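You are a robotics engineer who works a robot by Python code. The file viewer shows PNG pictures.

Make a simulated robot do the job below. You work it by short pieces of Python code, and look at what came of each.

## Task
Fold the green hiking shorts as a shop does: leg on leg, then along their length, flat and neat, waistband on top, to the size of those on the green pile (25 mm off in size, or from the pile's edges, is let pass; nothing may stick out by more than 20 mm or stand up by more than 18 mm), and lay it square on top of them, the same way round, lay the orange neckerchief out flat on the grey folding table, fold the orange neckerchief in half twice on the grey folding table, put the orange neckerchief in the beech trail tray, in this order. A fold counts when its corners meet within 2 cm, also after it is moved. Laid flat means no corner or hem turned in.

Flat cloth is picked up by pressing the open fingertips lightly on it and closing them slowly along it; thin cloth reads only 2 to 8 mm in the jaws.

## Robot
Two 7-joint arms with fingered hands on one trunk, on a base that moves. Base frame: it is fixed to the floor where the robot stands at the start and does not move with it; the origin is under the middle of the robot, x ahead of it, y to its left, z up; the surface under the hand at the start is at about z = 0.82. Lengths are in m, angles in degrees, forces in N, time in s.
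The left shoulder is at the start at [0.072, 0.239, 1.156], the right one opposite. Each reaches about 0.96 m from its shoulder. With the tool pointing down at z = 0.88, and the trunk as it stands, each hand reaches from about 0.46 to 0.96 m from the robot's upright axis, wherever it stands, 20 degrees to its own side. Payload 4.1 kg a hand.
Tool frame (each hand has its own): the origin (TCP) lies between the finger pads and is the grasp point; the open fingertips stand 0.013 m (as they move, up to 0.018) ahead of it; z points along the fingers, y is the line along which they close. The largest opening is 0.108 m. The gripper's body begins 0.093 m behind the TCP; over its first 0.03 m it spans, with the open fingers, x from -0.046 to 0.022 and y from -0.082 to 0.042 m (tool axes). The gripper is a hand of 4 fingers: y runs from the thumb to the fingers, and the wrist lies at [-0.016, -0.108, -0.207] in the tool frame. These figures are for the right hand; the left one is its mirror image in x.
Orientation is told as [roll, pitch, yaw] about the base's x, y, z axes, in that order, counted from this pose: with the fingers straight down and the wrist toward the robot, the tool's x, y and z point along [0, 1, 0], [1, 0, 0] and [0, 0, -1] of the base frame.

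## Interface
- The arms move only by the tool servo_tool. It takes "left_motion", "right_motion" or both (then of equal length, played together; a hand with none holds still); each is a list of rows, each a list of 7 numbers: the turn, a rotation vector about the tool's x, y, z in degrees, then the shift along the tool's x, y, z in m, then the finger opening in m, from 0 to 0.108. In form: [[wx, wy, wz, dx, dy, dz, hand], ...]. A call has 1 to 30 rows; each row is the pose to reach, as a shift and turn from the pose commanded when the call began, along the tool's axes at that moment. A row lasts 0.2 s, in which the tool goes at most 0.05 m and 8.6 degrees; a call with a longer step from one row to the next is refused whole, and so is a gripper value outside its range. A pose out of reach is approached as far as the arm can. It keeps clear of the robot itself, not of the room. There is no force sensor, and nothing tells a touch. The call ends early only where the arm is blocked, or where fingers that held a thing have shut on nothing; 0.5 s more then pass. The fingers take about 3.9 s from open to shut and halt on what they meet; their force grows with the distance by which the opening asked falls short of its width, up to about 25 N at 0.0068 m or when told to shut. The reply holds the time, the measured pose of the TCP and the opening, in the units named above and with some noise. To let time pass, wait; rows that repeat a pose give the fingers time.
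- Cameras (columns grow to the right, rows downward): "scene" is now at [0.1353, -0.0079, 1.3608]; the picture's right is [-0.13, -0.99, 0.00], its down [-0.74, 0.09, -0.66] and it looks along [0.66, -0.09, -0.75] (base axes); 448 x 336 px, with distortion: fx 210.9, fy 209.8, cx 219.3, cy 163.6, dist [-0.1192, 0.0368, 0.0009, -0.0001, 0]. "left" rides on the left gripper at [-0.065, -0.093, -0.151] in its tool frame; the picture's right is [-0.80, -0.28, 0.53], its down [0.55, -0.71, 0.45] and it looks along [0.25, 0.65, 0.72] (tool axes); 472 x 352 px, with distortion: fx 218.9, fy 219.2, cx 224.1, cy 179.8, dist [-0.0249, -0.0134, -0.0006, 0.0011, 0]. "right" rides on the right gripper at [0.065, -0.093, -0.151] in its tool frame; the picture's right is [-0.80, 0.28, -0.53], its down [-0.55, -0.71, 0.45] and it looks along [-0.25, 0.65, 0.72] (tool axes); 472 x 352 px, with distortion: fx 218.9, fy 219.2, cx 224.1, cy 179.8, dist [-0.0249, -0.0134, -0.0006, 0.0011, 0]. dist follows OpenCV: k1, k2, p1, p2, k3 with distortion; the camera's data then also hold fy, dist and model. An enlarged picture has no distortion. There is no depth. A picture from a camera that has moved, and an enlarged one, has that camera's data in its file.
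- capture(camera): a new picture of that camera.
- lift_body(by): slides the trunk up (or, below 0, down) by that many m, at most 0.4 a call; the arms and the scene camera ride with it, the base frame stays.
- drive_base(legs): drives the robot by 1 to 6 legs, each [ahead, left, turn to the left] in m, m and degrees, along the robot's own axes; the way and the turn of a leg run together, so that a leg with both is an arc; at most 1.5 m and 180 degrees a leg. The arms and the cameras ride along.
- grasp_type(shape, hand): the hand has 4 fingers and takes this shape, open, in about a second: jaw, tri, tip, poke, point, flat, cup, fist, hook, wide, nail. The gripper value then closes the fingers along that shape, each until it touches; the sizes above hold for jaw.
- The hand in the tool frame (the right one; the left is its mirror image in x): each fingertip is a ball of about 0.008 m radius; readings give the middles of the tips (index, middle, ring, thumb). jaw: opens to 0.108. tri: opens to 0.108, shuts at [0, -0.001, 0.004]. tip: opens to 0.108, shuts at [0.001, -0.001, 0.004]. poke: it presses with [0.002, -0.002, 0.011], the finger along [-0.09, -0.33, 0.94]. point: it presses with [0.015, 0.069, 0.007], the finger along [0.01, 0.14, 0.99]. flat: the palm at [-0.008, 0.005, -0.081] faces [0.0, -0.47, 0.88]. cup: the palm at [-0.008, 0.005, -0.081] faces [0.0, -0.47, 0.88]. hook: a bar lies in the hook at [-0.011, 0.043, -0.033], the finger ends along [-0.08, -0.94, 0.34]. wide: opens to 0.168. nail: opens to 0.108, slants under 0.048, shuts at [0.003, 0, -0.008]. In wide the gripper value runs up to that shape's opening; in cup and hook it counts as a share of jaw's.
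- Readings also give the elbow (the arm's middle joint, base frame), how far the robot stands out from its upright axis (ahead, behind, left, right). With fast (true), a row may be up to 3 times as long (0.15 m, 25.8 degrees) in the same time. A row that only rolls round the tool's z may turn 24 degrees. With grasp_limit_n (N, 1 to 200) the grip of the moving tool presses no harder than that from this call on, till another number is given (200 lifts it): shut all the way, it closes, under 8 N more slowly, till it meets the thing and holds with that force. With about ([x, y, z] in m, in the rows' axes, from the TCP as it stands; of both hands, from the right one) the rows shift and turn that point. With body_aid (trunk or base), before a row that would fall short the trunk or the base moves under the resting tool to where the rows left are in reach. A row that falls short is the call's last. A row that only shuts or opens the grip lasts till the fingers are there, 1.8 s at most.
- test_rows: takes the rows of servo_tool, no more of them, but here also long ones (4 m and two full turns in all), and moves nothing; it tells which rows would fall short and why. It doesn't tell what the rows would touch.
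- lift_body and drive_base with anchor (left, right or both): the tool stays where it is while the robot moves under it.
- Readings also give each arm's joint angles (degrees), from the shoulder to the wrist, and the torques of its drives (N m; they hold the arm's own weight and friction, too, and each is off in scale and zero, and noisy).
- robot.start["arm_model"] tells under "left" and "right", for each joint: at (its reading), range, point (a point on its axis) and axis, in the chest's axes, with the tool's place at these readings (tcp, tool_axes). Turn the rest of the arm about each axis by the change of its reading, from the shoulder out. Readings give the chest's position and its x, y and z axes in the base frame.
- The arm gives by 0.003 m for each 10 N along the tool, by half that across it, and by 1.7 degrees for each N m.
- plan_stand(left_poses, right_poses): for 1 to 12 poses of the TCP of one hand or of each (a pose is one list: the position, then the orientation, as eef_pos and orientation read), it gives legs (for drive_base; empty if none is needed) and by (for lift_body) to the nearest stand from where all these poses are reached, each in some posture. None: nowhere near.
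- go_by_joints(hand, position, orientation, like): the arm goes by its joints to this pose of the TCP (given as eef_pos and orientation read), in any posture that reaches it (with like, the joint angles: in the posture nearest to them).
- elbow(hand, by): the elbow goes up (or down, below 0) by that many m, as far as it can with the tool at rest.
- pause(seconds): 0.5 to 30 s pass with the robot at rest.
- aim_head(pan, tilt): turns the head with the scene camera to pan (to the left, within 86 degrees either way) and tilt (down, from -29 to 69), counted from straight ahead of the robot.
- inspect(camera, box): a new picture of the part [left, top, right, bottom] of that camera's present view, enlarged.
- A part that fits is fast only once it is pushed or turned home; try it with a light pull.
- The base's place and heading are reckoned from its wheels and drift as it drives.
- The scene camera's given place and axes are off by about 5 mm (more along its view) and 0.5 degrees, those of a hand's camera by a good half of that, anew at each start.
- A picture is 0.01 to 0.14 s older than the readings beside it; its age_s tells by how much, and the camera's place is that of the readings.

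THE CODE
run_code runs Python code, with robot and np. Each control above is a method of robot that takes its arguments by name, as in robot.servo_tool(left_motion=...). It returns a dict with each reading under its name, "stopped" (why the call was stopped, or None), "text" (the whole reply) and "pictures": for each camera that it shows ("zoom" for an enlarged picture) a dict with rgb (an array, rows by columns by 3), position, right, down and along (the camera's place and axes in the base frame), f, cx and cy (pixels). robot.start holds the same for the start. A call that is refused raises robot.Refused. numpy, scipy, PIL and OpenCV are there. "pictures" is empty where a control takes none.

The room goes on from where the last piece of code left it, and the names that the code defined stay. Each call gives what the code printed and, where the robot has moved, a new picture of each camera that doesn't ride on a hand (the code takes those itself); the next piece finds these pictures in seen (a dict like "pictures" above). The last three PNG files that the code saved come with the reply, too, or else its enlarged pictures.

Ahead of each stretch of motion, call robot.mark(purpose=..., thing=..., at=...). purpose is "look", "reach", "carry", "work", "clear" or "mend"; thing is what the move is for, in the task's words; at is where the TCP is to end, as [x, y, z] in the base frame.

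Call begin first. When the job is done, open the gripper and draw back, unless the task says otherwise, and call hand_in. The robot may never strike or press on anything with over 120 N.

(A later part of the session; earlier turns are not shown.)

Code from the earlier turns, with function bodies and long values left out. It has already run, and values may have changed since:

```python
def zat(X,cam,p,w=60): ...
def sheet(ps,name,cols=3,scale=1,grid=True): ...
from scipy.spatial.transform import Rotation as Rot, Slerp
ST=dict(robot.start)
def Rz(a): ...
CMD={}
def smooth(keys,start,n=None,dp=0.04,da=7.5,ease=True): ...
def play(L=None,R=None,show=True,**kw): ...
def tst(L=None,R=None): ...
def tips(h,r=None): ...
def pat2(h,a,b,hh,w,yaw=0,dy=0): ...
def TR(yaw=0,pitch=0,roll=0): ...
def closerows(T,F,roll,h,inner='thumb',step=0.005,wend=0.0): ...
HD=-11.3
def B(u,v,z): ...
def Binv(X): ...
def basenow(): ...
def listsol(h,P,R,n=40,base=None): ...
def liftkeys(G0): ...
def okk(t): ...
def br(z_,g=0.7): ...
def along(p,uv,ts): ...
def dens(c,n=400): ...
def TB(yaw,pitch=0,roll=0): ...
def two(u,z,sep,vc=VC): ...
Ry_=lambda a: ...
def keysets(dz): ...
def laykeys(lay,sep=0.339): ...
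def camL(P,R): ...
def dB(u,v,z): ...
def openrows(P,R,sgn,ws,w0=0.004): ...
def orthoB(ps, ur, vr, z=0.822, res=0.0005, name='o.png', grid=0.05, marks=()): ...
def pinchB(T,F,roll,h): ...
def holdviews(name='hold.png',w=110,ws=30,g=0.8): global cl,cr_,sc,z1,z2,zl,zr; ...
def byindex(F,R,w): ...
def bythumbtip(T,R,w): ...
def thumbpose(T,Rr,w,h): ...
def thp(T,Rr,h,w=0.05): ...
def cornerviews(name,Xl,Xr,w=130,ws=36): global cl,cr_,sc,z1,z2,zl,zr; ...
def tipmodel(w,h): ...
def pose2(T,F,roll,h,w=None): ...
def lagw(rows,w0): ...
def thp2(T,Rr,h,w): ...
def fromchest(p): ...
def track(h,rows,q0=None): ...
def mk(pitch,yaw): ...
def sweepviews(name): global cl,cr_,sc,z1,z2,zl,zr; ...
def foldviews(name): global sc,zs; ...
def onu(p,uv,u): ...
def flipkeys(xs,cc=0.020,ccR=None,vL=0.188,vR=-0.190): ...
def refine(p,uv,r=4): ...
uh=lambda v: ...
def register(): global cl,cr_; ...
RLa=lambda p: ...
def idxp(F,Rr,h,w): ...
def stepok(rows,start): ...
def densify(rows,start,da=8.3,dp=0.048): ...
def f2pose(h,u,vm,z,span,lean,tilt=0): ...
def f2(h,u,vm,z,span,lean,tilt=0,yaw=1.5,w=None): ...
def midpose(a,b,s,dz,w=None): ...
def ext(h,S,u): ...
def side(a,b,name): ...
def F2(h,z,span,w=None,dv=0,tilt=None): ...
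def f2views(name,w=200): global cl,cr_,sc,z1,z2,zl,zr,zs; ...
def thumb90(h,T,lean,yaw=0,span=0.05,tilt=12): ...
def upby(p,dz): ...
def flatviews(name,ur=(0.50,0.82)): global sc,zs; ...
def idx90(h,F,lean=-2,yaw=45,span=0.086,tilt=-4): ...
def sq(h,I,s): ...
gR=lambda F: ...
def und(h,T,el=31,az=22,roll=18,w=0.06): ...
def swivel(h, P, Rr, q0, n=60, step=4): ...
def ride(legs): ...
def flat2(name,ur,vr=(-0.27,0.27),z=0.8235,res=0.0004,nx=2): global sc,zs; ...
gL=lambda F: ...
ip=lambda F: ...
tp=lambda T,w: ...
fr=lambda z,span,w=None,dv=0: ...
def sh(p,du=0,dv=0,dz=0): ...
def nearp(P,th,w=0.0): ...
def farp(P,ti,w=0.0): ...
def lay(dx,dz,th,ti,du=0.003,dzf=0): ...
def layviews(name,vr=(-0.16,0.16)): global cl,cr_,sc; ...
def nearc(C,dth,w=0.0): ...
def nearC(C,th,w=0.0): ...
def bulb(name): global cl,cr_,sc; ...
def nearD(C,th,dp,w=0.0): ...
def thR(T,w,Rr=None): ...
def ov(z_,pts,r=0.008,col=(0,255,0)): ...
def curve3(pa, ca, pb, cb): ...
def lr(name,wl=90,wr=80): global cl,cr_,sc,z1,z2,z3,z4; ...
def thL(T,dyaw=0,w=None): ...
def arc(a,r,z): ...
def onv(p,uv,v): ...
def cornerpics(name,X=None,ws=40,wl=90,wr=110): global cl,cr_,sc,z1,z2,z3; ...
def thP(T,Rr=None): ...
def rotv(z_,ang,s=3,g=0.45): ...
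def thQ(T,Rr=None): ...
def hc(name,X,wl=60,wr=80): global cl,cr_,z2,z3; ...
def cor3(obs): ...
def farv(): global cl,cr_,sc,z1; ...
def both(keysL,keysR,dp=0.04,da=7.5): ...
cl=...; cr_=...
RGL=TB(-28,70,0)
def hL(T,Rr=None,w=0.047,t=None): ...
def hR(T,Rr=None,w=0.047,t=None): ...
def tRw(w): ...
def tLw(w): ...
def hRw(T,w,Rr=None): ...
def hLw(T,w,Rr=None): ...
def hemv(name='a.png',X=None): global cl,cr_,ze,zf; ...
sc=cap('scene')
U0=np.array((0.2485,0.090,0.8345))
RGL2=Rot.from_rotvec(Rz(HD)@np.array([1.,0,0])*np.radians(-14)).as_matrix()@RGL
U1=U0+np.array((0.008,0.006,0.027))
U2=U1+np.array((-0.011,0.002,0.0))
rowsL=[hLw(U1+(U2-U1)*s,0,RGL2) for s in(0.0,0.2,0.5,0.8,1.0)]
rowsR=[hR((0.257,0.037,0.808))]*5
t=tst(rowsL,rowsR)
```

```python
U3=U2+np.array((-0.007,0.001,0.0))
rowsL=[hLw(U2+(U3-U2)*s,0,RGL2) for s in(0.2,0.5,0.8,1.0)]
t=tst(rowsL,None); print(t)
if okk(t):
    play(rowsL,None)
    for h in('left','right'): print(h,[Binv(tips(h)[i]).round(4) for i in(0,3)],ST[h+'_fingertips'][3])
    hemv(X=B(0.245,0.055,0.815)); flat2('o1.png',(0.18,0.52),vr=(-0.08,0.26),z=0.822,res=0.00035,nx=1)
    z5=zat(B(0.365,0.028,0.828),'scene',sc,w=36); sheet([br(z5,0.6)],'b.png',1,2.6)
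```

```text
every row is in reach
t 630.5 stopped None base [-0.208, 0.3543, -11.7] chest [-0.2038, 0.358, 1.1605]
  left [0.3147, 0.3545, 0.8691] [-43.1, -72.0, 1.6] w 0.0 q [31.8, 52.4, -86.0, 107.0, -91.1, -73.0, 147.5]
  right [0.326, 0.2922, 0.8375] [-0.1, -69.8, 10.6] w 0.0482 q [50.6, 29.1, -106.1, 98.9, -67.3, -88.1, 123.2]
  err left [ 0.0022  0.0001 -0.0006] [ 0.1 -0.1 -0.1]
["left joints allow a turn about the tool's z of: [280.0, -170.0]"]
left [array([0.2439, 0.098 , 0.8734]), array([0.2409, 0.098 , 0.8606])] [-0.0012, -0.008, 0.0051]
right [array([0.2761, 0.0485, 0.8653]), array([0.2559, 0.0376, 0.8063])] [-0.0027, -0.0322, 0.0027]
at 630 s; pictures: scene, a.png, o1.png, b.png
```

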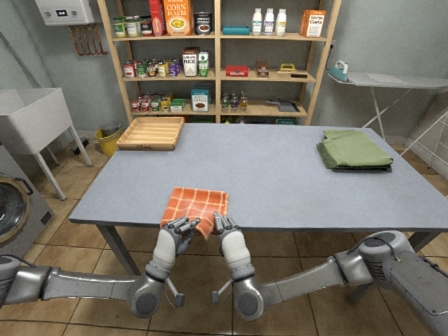

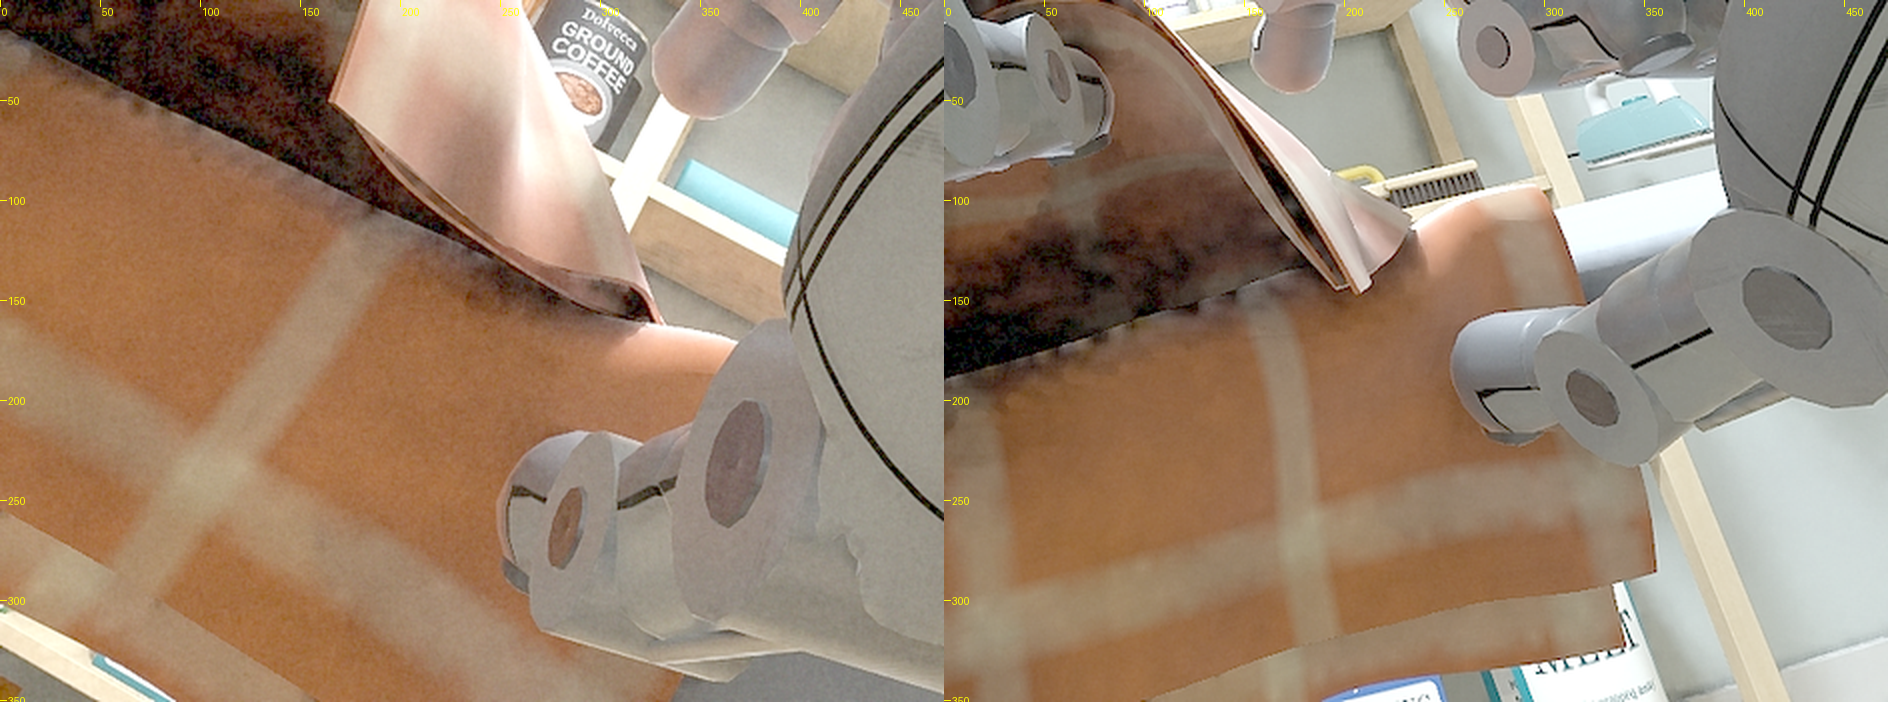

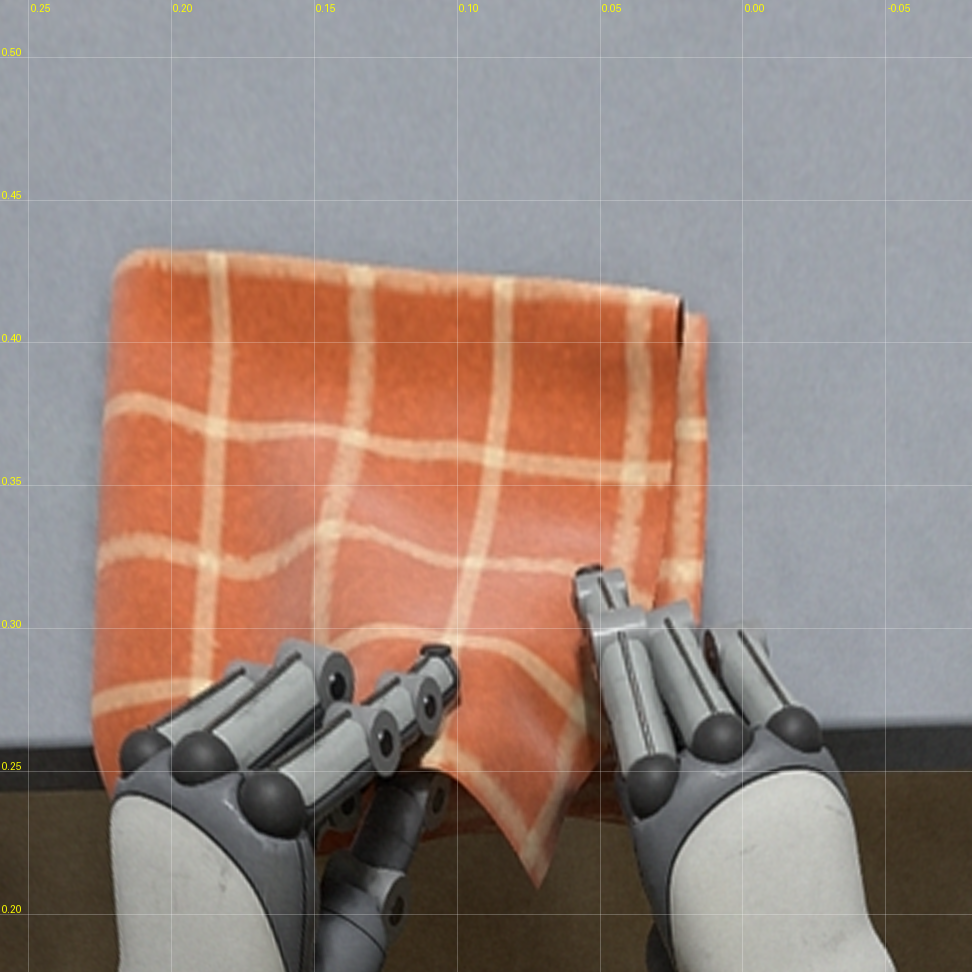

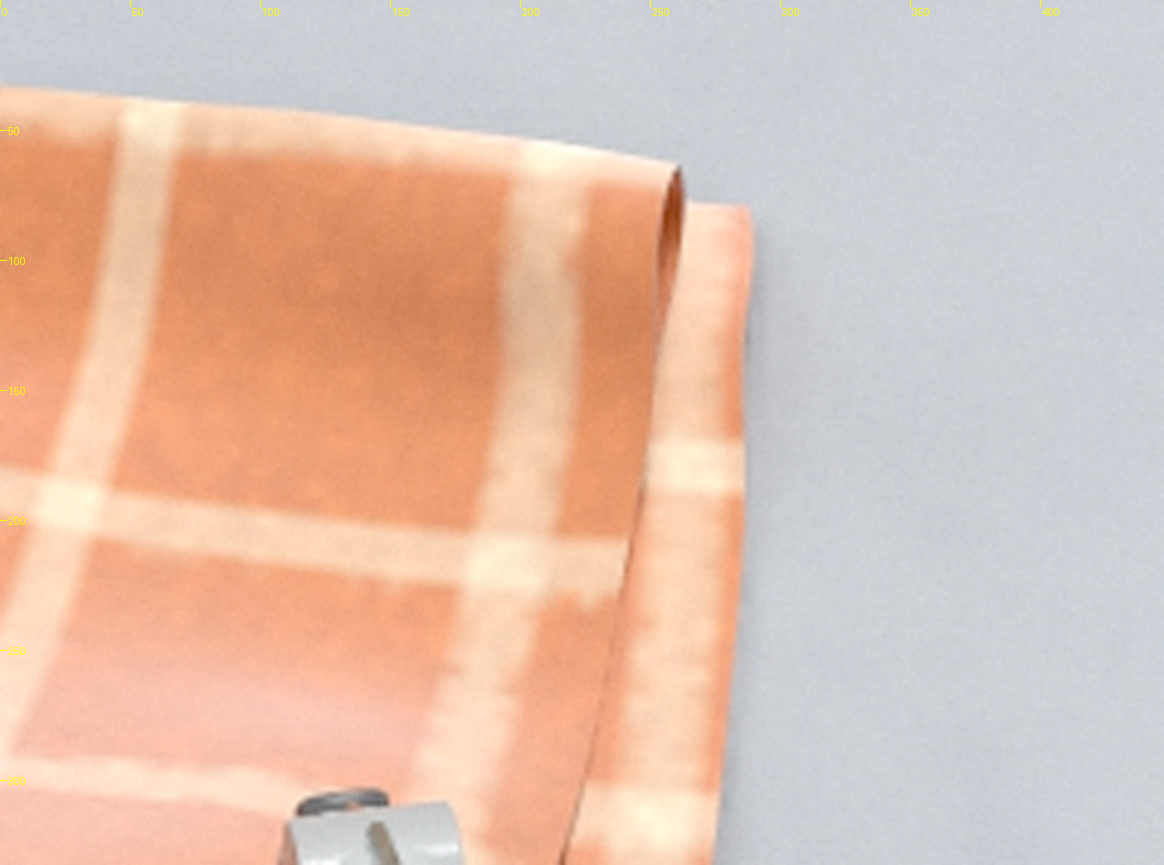

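```python
import inspect as _i
print(CMD)
print(tips('left'),tips('right'))
```

```text
{'left': (array([0.3125, 0.3544, 0.8697]), array([[ 0.6282,  0.3101,  0.7135],
       [ 0.7481,  0.011 , -0.6635],
       [-0.2136,  0.9506, -0.2251]]), 0.0), 'right': (array([0.3275, 0.2921, 0.8387]), array([[-0.1857,  0.3361,  0.9234],
       [ 0.9826,  0.0635,  0.1745],
       [ 0.    ,  0.9397, -0.342 ]]), 0.047)}
[[0.3181 0.3496 0.8734]
 [0.274  0.4031 0.8792]
 [0.2797 0.4221 0.8756]
 [0.3151 0.3501 0.8606]] [[0.34   0.2947 0.8653]
 [0.2801 0.2733 0.8511]
 [0.273  0.2553 0.8511]
 [0.3181 0.288  0.8063]]
at 630 s; pictures: none, as the robot has not moved
```

```python
cornerpics('a.png',B(0.235,0.075,0.83),ws=70,wl=150,wr=170)
flat2('b.png',(0.17,0.47),(-0.03,0.27),res=0.0003,nx=1)
```

```text
at 630 s; pictures: a.png, b.png
```

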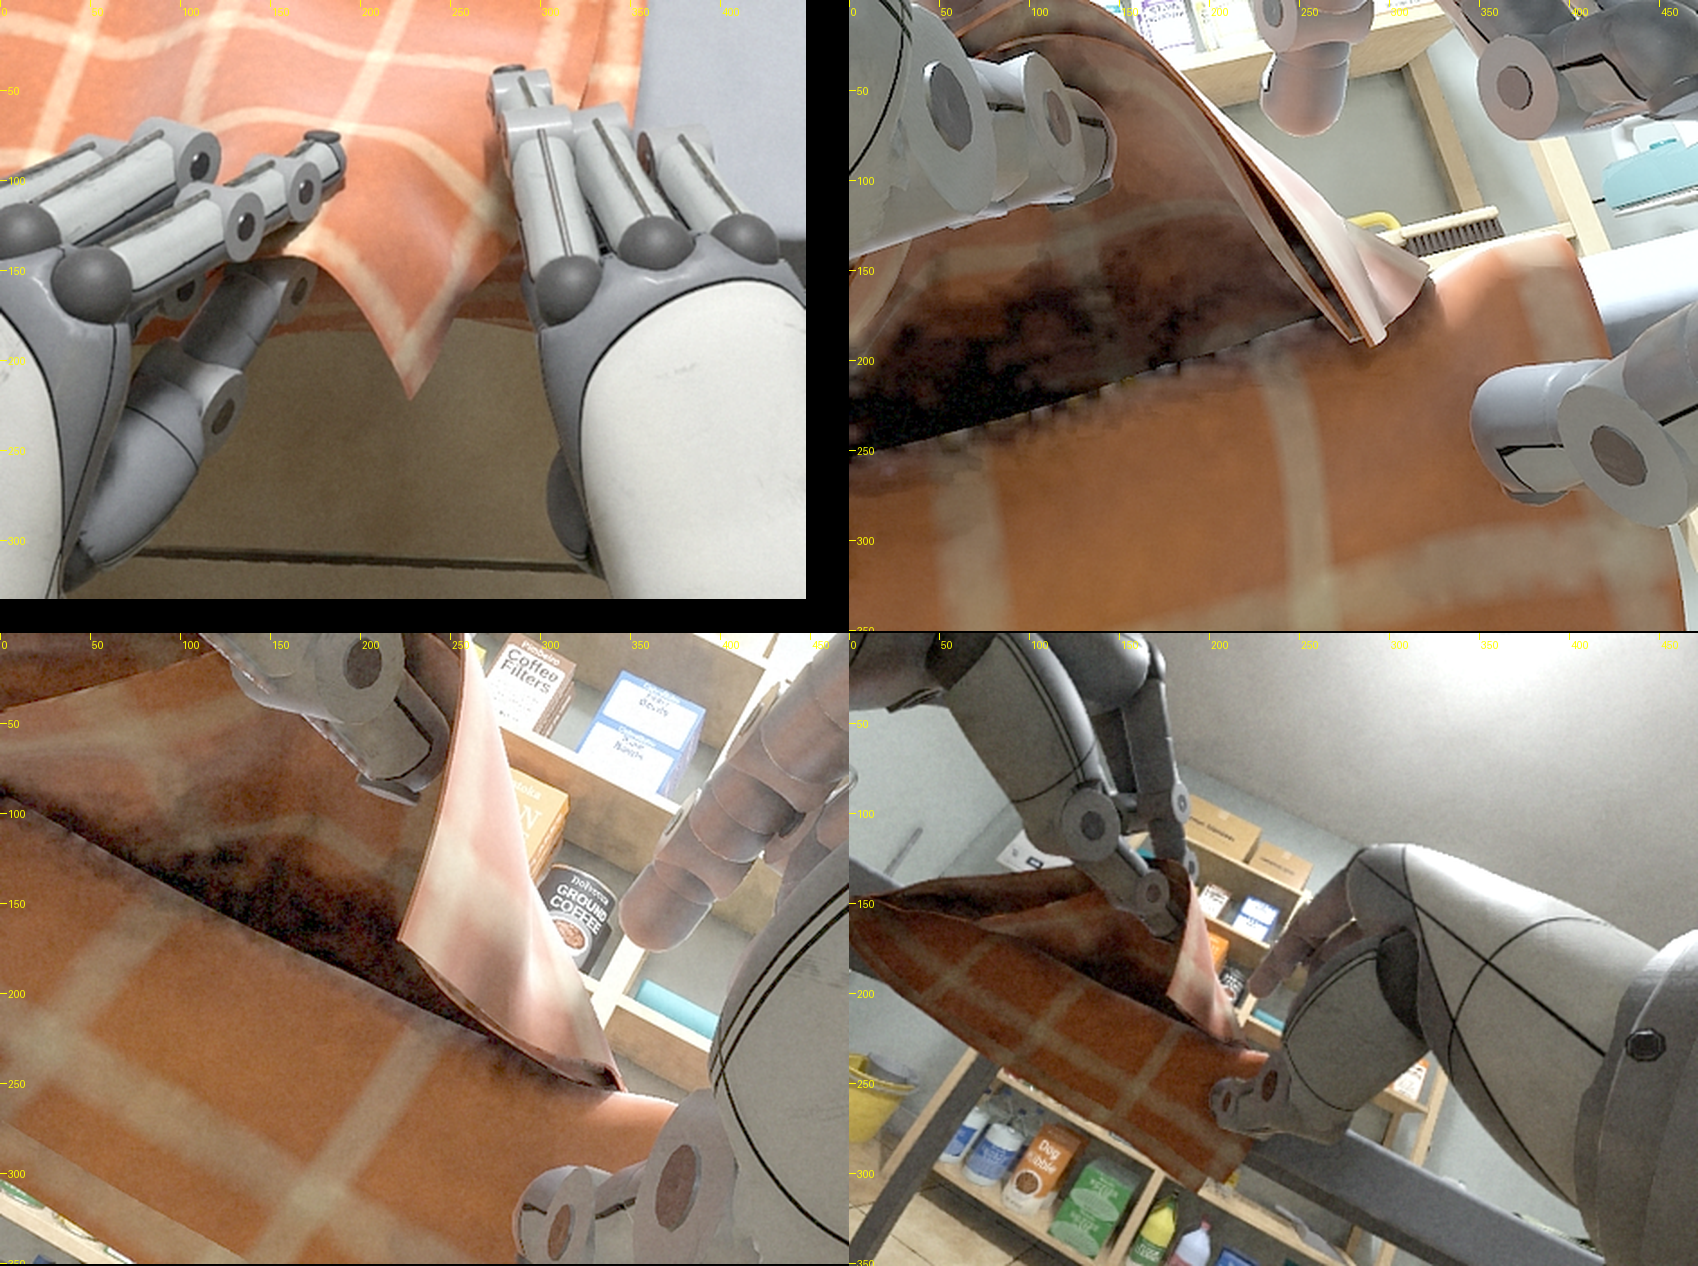

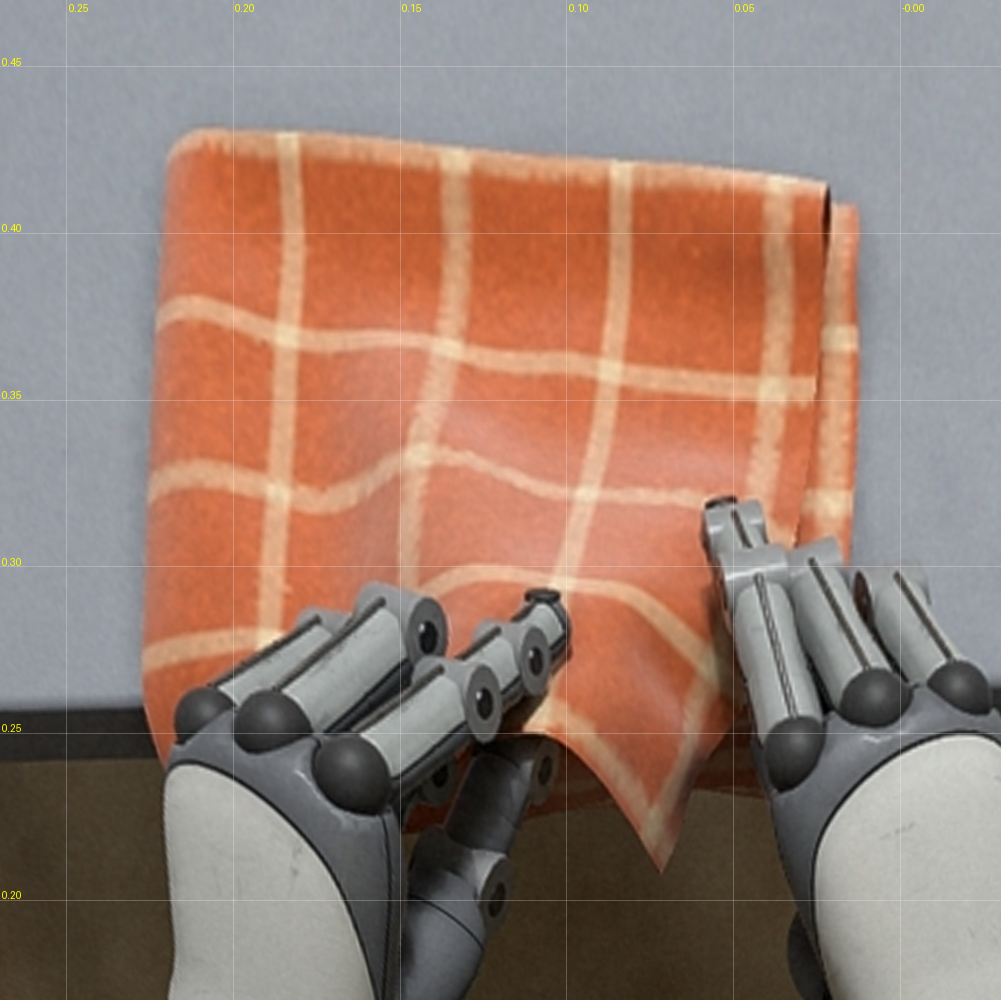

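```python
robot.mark(purpose='mend',thing='orange neckerchief',at=[float(x) for x in hLw((0.229,0.095,0.834),0,RGL)[0]])
Rm=Slerp([0,1],Rot.from_matrix([RGL2,RGL]))(0.5).as_matrix()
L=smooth([hLw((0.2325,0.097,0.848),0,Rm),hLw((0.2295,0.095,0.836),0,RGL)],CMD['left'],n=6)
t=tst(L); print(t)
if okk(t):
    play(L)
    cornerpics('a.png',B(0.235,0.06,0.82),ws=70,wl=150,wr=170)
    flat2('b.png',(0.17,0.47),(-0.03,0.27),res=0.0003,nx=1)
```

```text
every row is in reach
t 632.2 stopped None base [-0.208, 0.3543, -11.7] chest [-0.2038, 0.358, 1.1605]
  left [0.3044, 0.35, 0.8439] [-0.5, -70.1, -39.2] w 0.0 q [32.2, 53.6, -87.9, 108.5, -90.0, -67.3, 135.3]
  right [0.3258, 0.2922, 0.8374] [-0.1, -69.8, 10.6] w 0.0479 q [50.6, 29.1, -106.1, 98.9, -67.3, -88.1, 123.2]
  err left [ 0.0019 -0.0004 -0.0008] [-0.2  0.  -0.4]
["left joints allow a turn about the tool's z of: [280.0, -170.0]"]
at 632 s; pictures: scene, a.png, b.png
```

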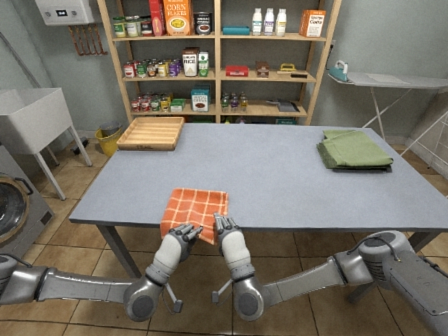

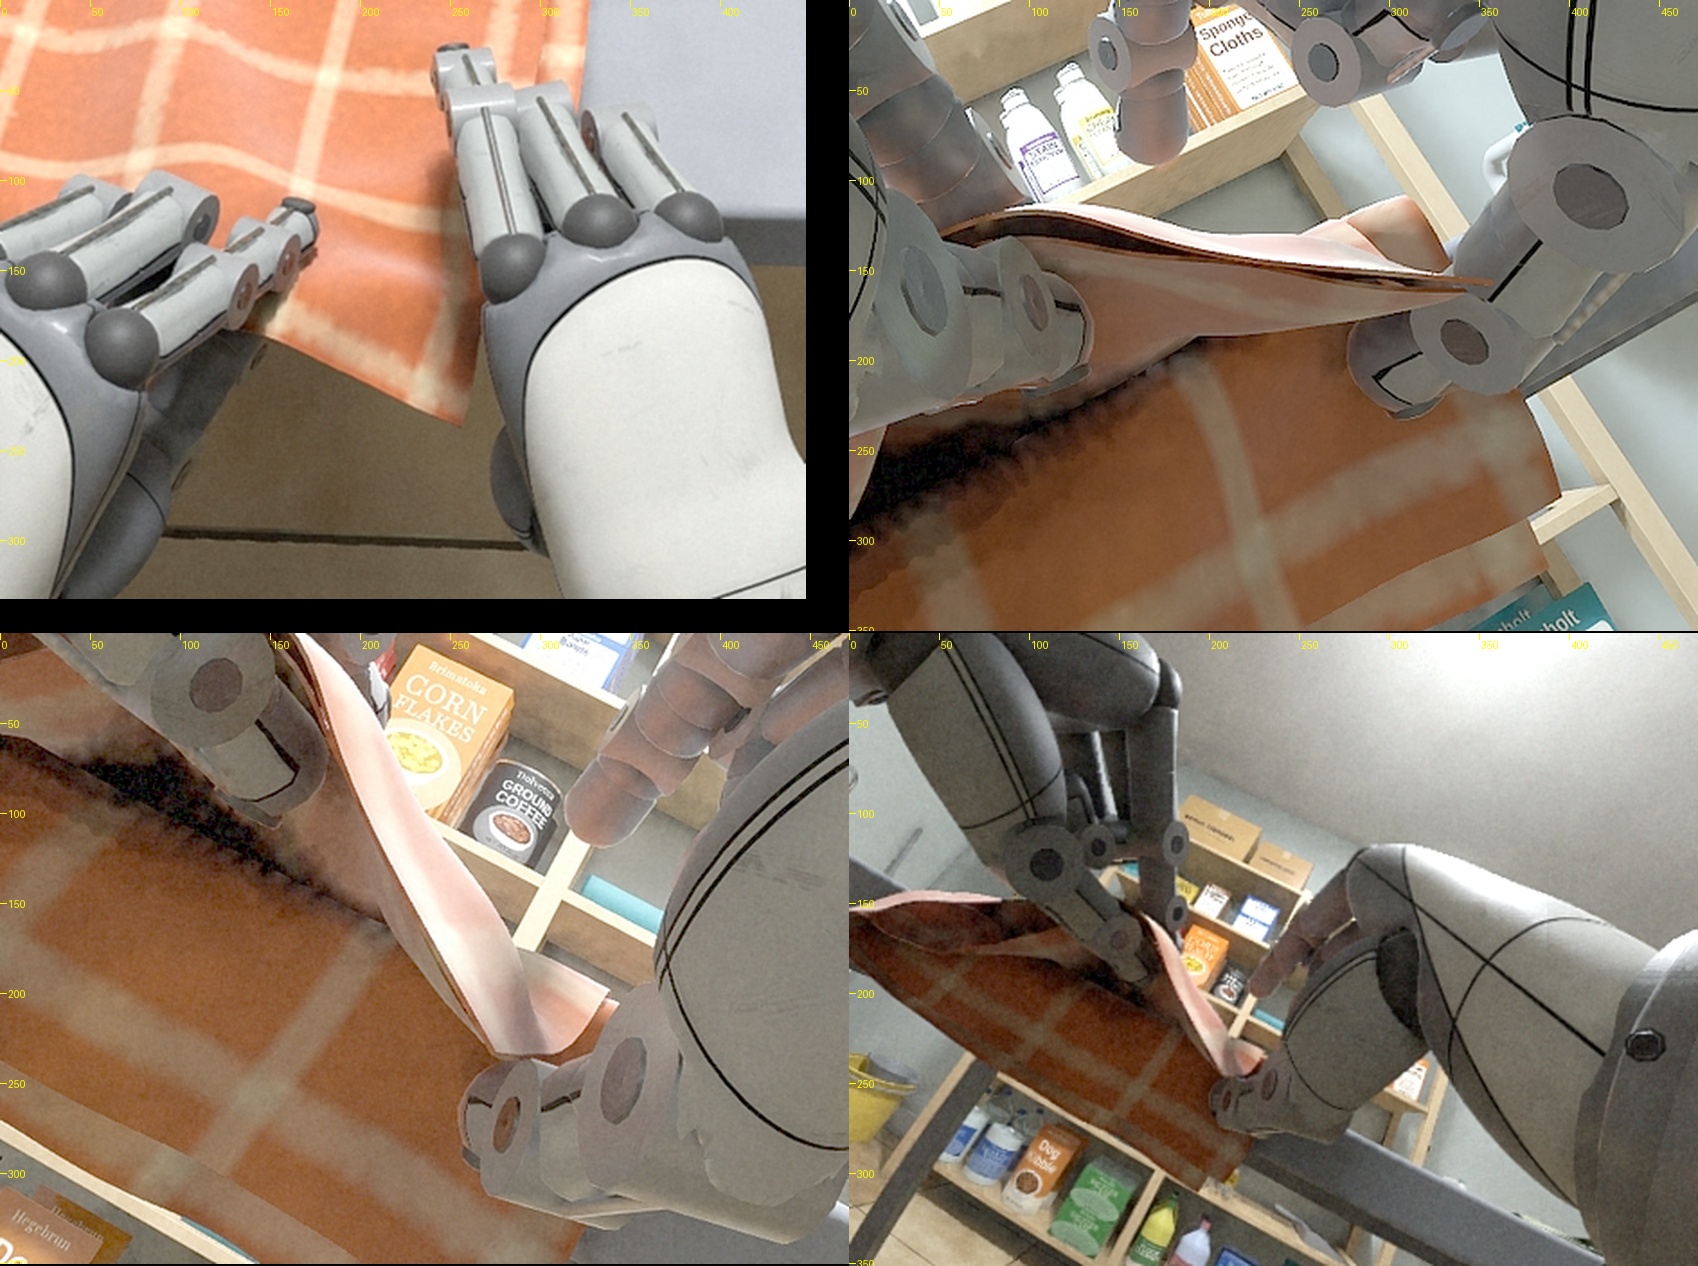

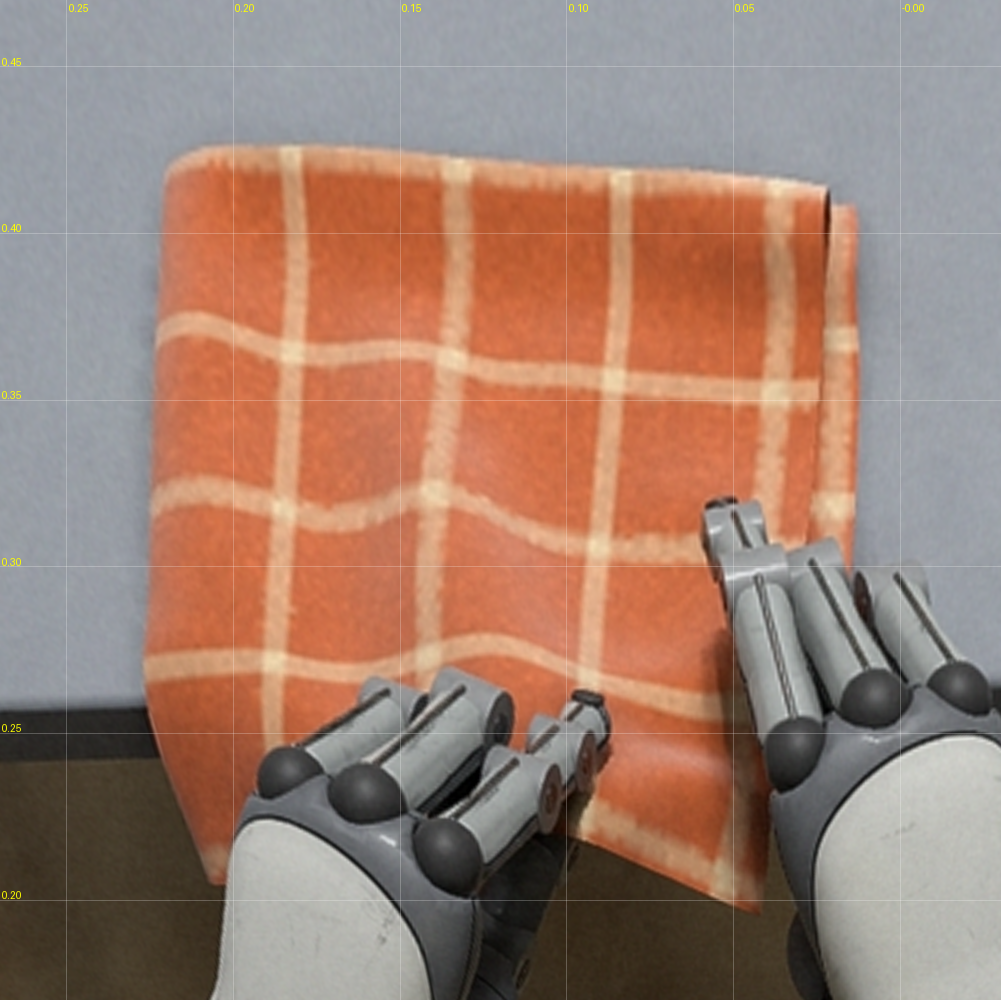

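```python
print(np.linalg.norm(np.array(cl['position'])-np.array(cr_['position'])))
L=smooth([hLw((0.2295,0.084,0.8335),0,RGL)],CMD['left'],n=5)
t=tst(L); print(t)
if okk(t):
    play(L)
    cornerpics('a.png',B(0.235,0.05,0.82),ws=70,wl=150,wr=170)
    flat2('b.png',(0.17,0.47),(-0.03,0.27),res=0.0003,nx=1)
```

```text
0.08575109211538207
every row is in reach
t 633.7 stopped None base [-0.208, 0.3543, -11.7] chest [-0.2041, 0.3579, 1.1611]
  left [0.3017, 0.3394, 0.8421] [-0.7, -70.1, -39.0] w 0.0 q [32.8, 51.9, -88.7, 108.0, -89.2, -67.9, 134.1]
  right [0.3253, 0.2922, 0.8377] [0.0, -69.8, 10.5] w 0.0449 q [50.5, 29.1, -106.1, 98.9, -67.3, -88.1, 123.2]
  err left [ 0.0013 -0.0002 -0.0001] [-0.2  0.1 -0.4]
["left joints allow a turn about the tool's z of: [280.0, -170.0]"]
at 634 s; pictures: scene, a.png, b.png
```

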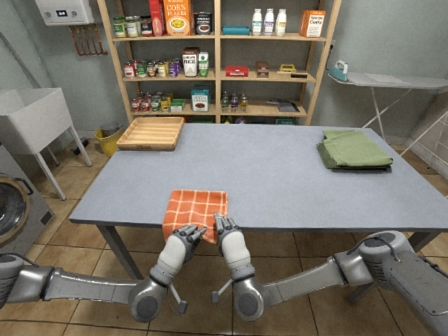

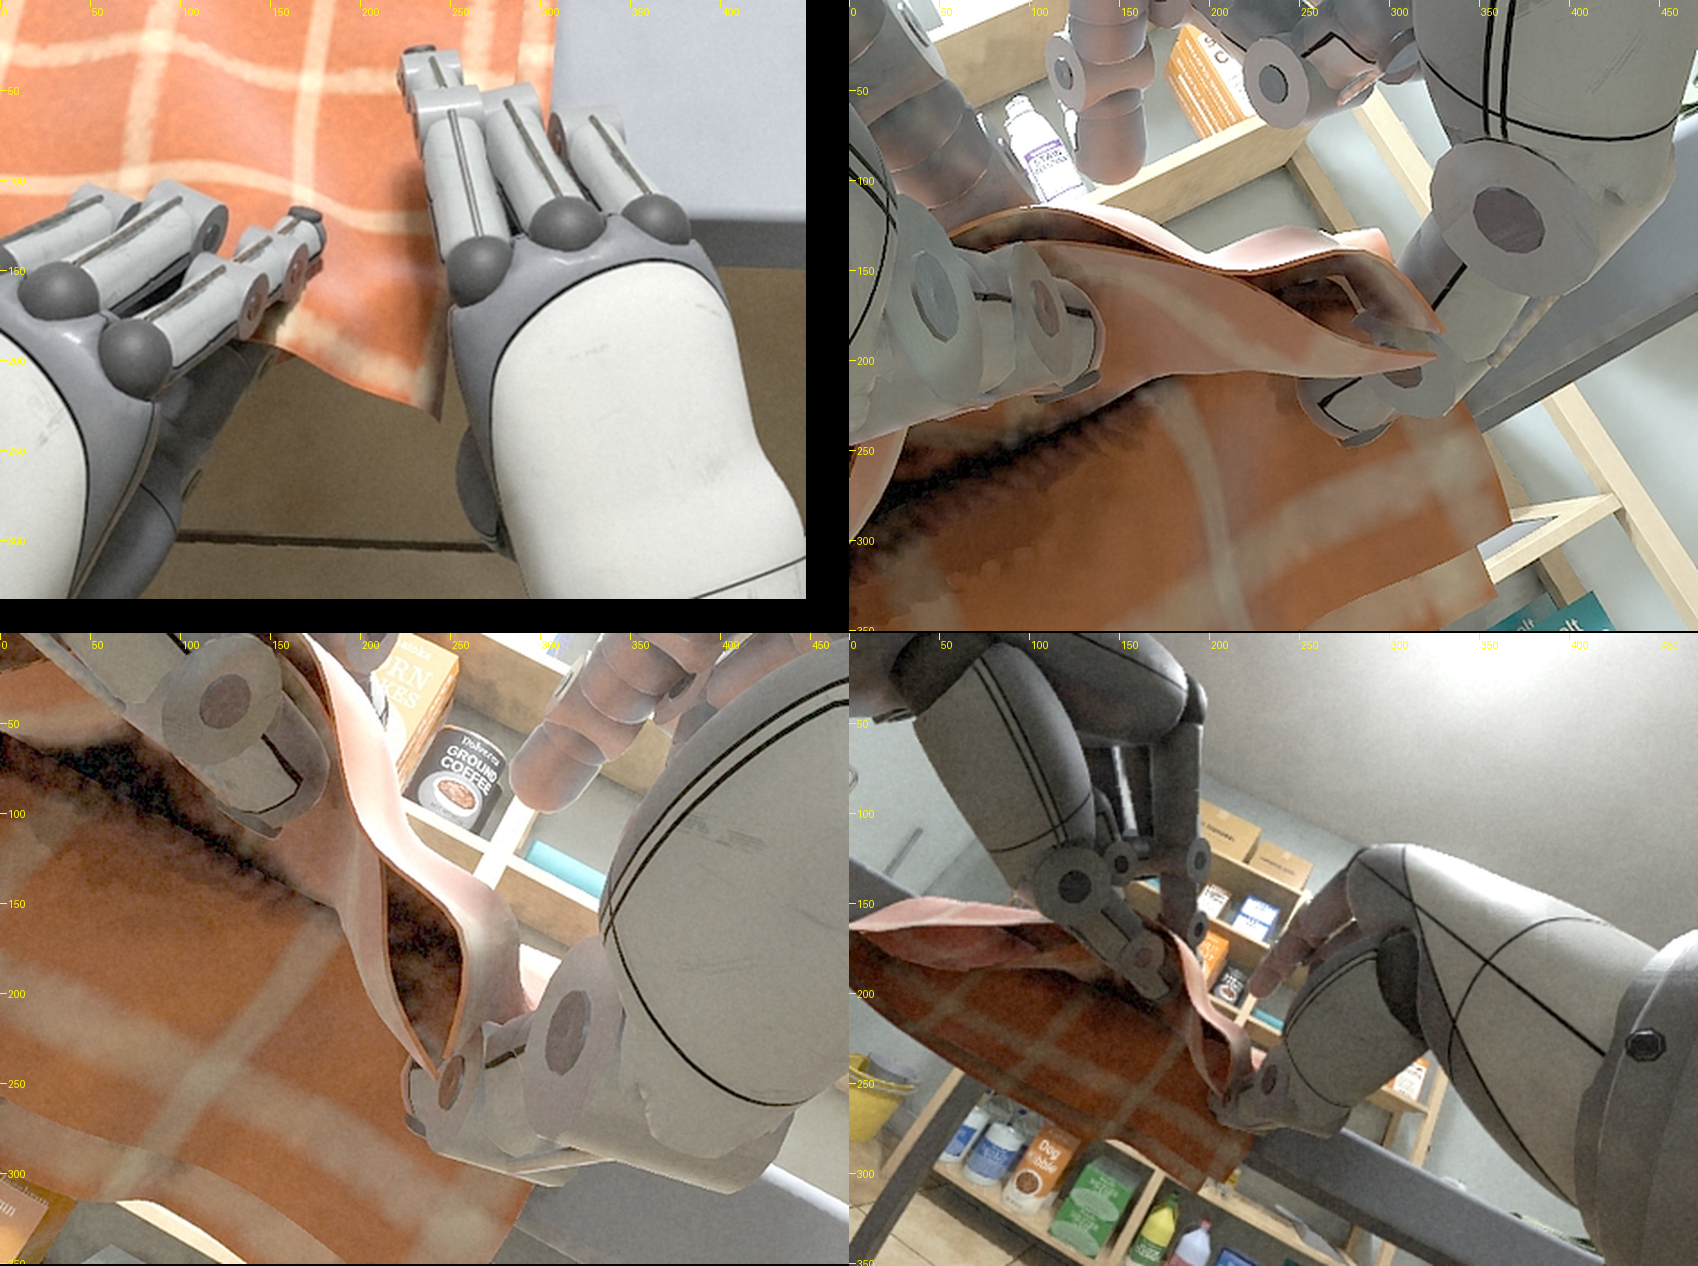

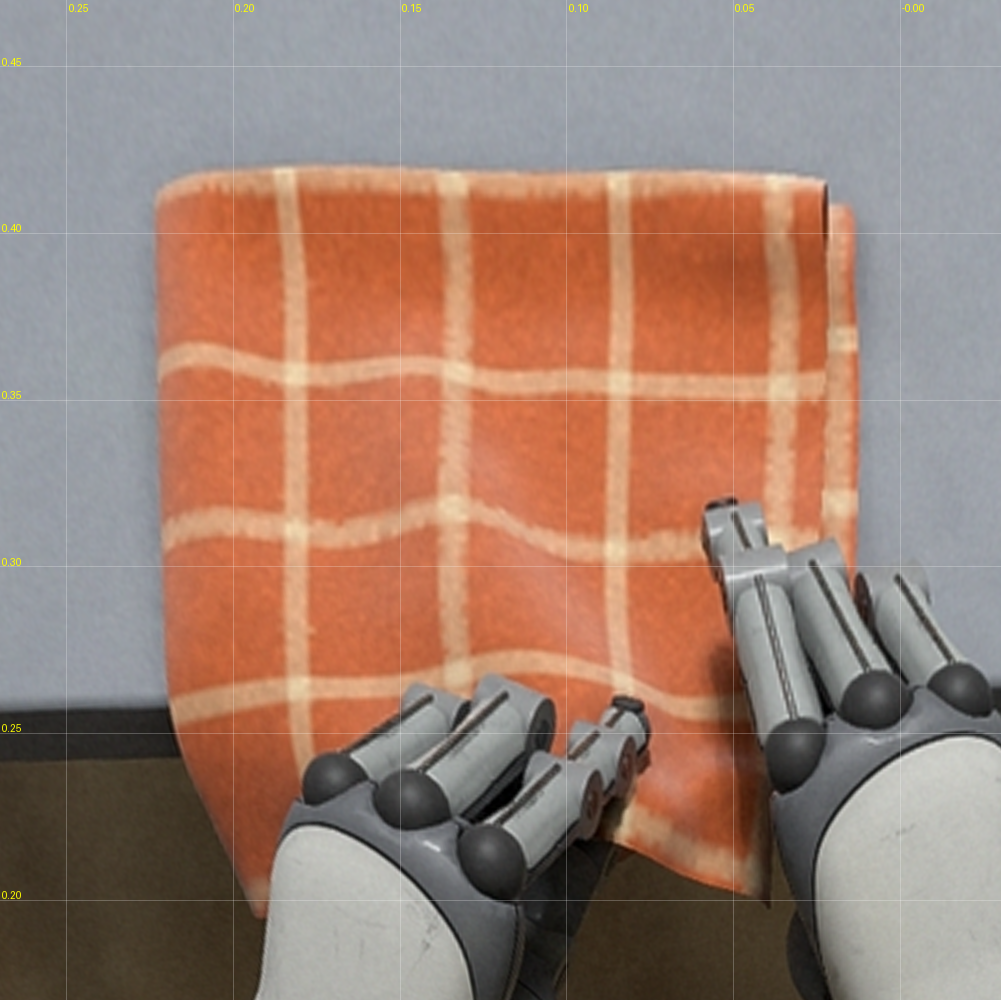

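```python
RGR3=TB(34,70,0)
L,R=both([hLw((0.2295,0.081,0.8305),0,RGL)],[hR((0.257,0.0375,0.808),RGR3)],da=3)
t=tst(L,R); print(t,len(L))
if okk(t):
    play(L,R)
    cornerpics('a.png',B(0.235,0.045,0.815),ws=70,wl=150,wr=170)
    flat2('b.png',(0.17,0.47),(-0.03,0.27),res=0.0003,nx=1)
```

```text
every row is in reach 5
t 635.2 stopped None base [-0.208, 0.3543, -11.7] chest [-0.2039, 0.3577, 1.1611]
  left [0.3009, 0.3367, 0.8383] [-0.6, -70.1, -39.1] w 0.0 q [32.6, 51.2, -88.7, 107.3, -89.4, -68.0, 134.0]
  right [0.3247, 0.294, 0.8372] [-0.2, -69.6, 22.8] w 0.0479 q [55.5, 33.8, -110.1, 98.5, -72.5, -79.7, 134.4]
  err left [ 0.0011  0.0001 -0.0009] [-0.2  0.1 -0.4]
  err right [-0.0018 -0.0001 -0.0015] [-0.2  0.3 -0.1]
["left joints allow a turn about the tool's z of: [100.0, -170.0]", "right joints allow a turn about the tool's z of: [150.0, -200.0]"]
at 635 s; pictures: scene, a.png, b.png
```

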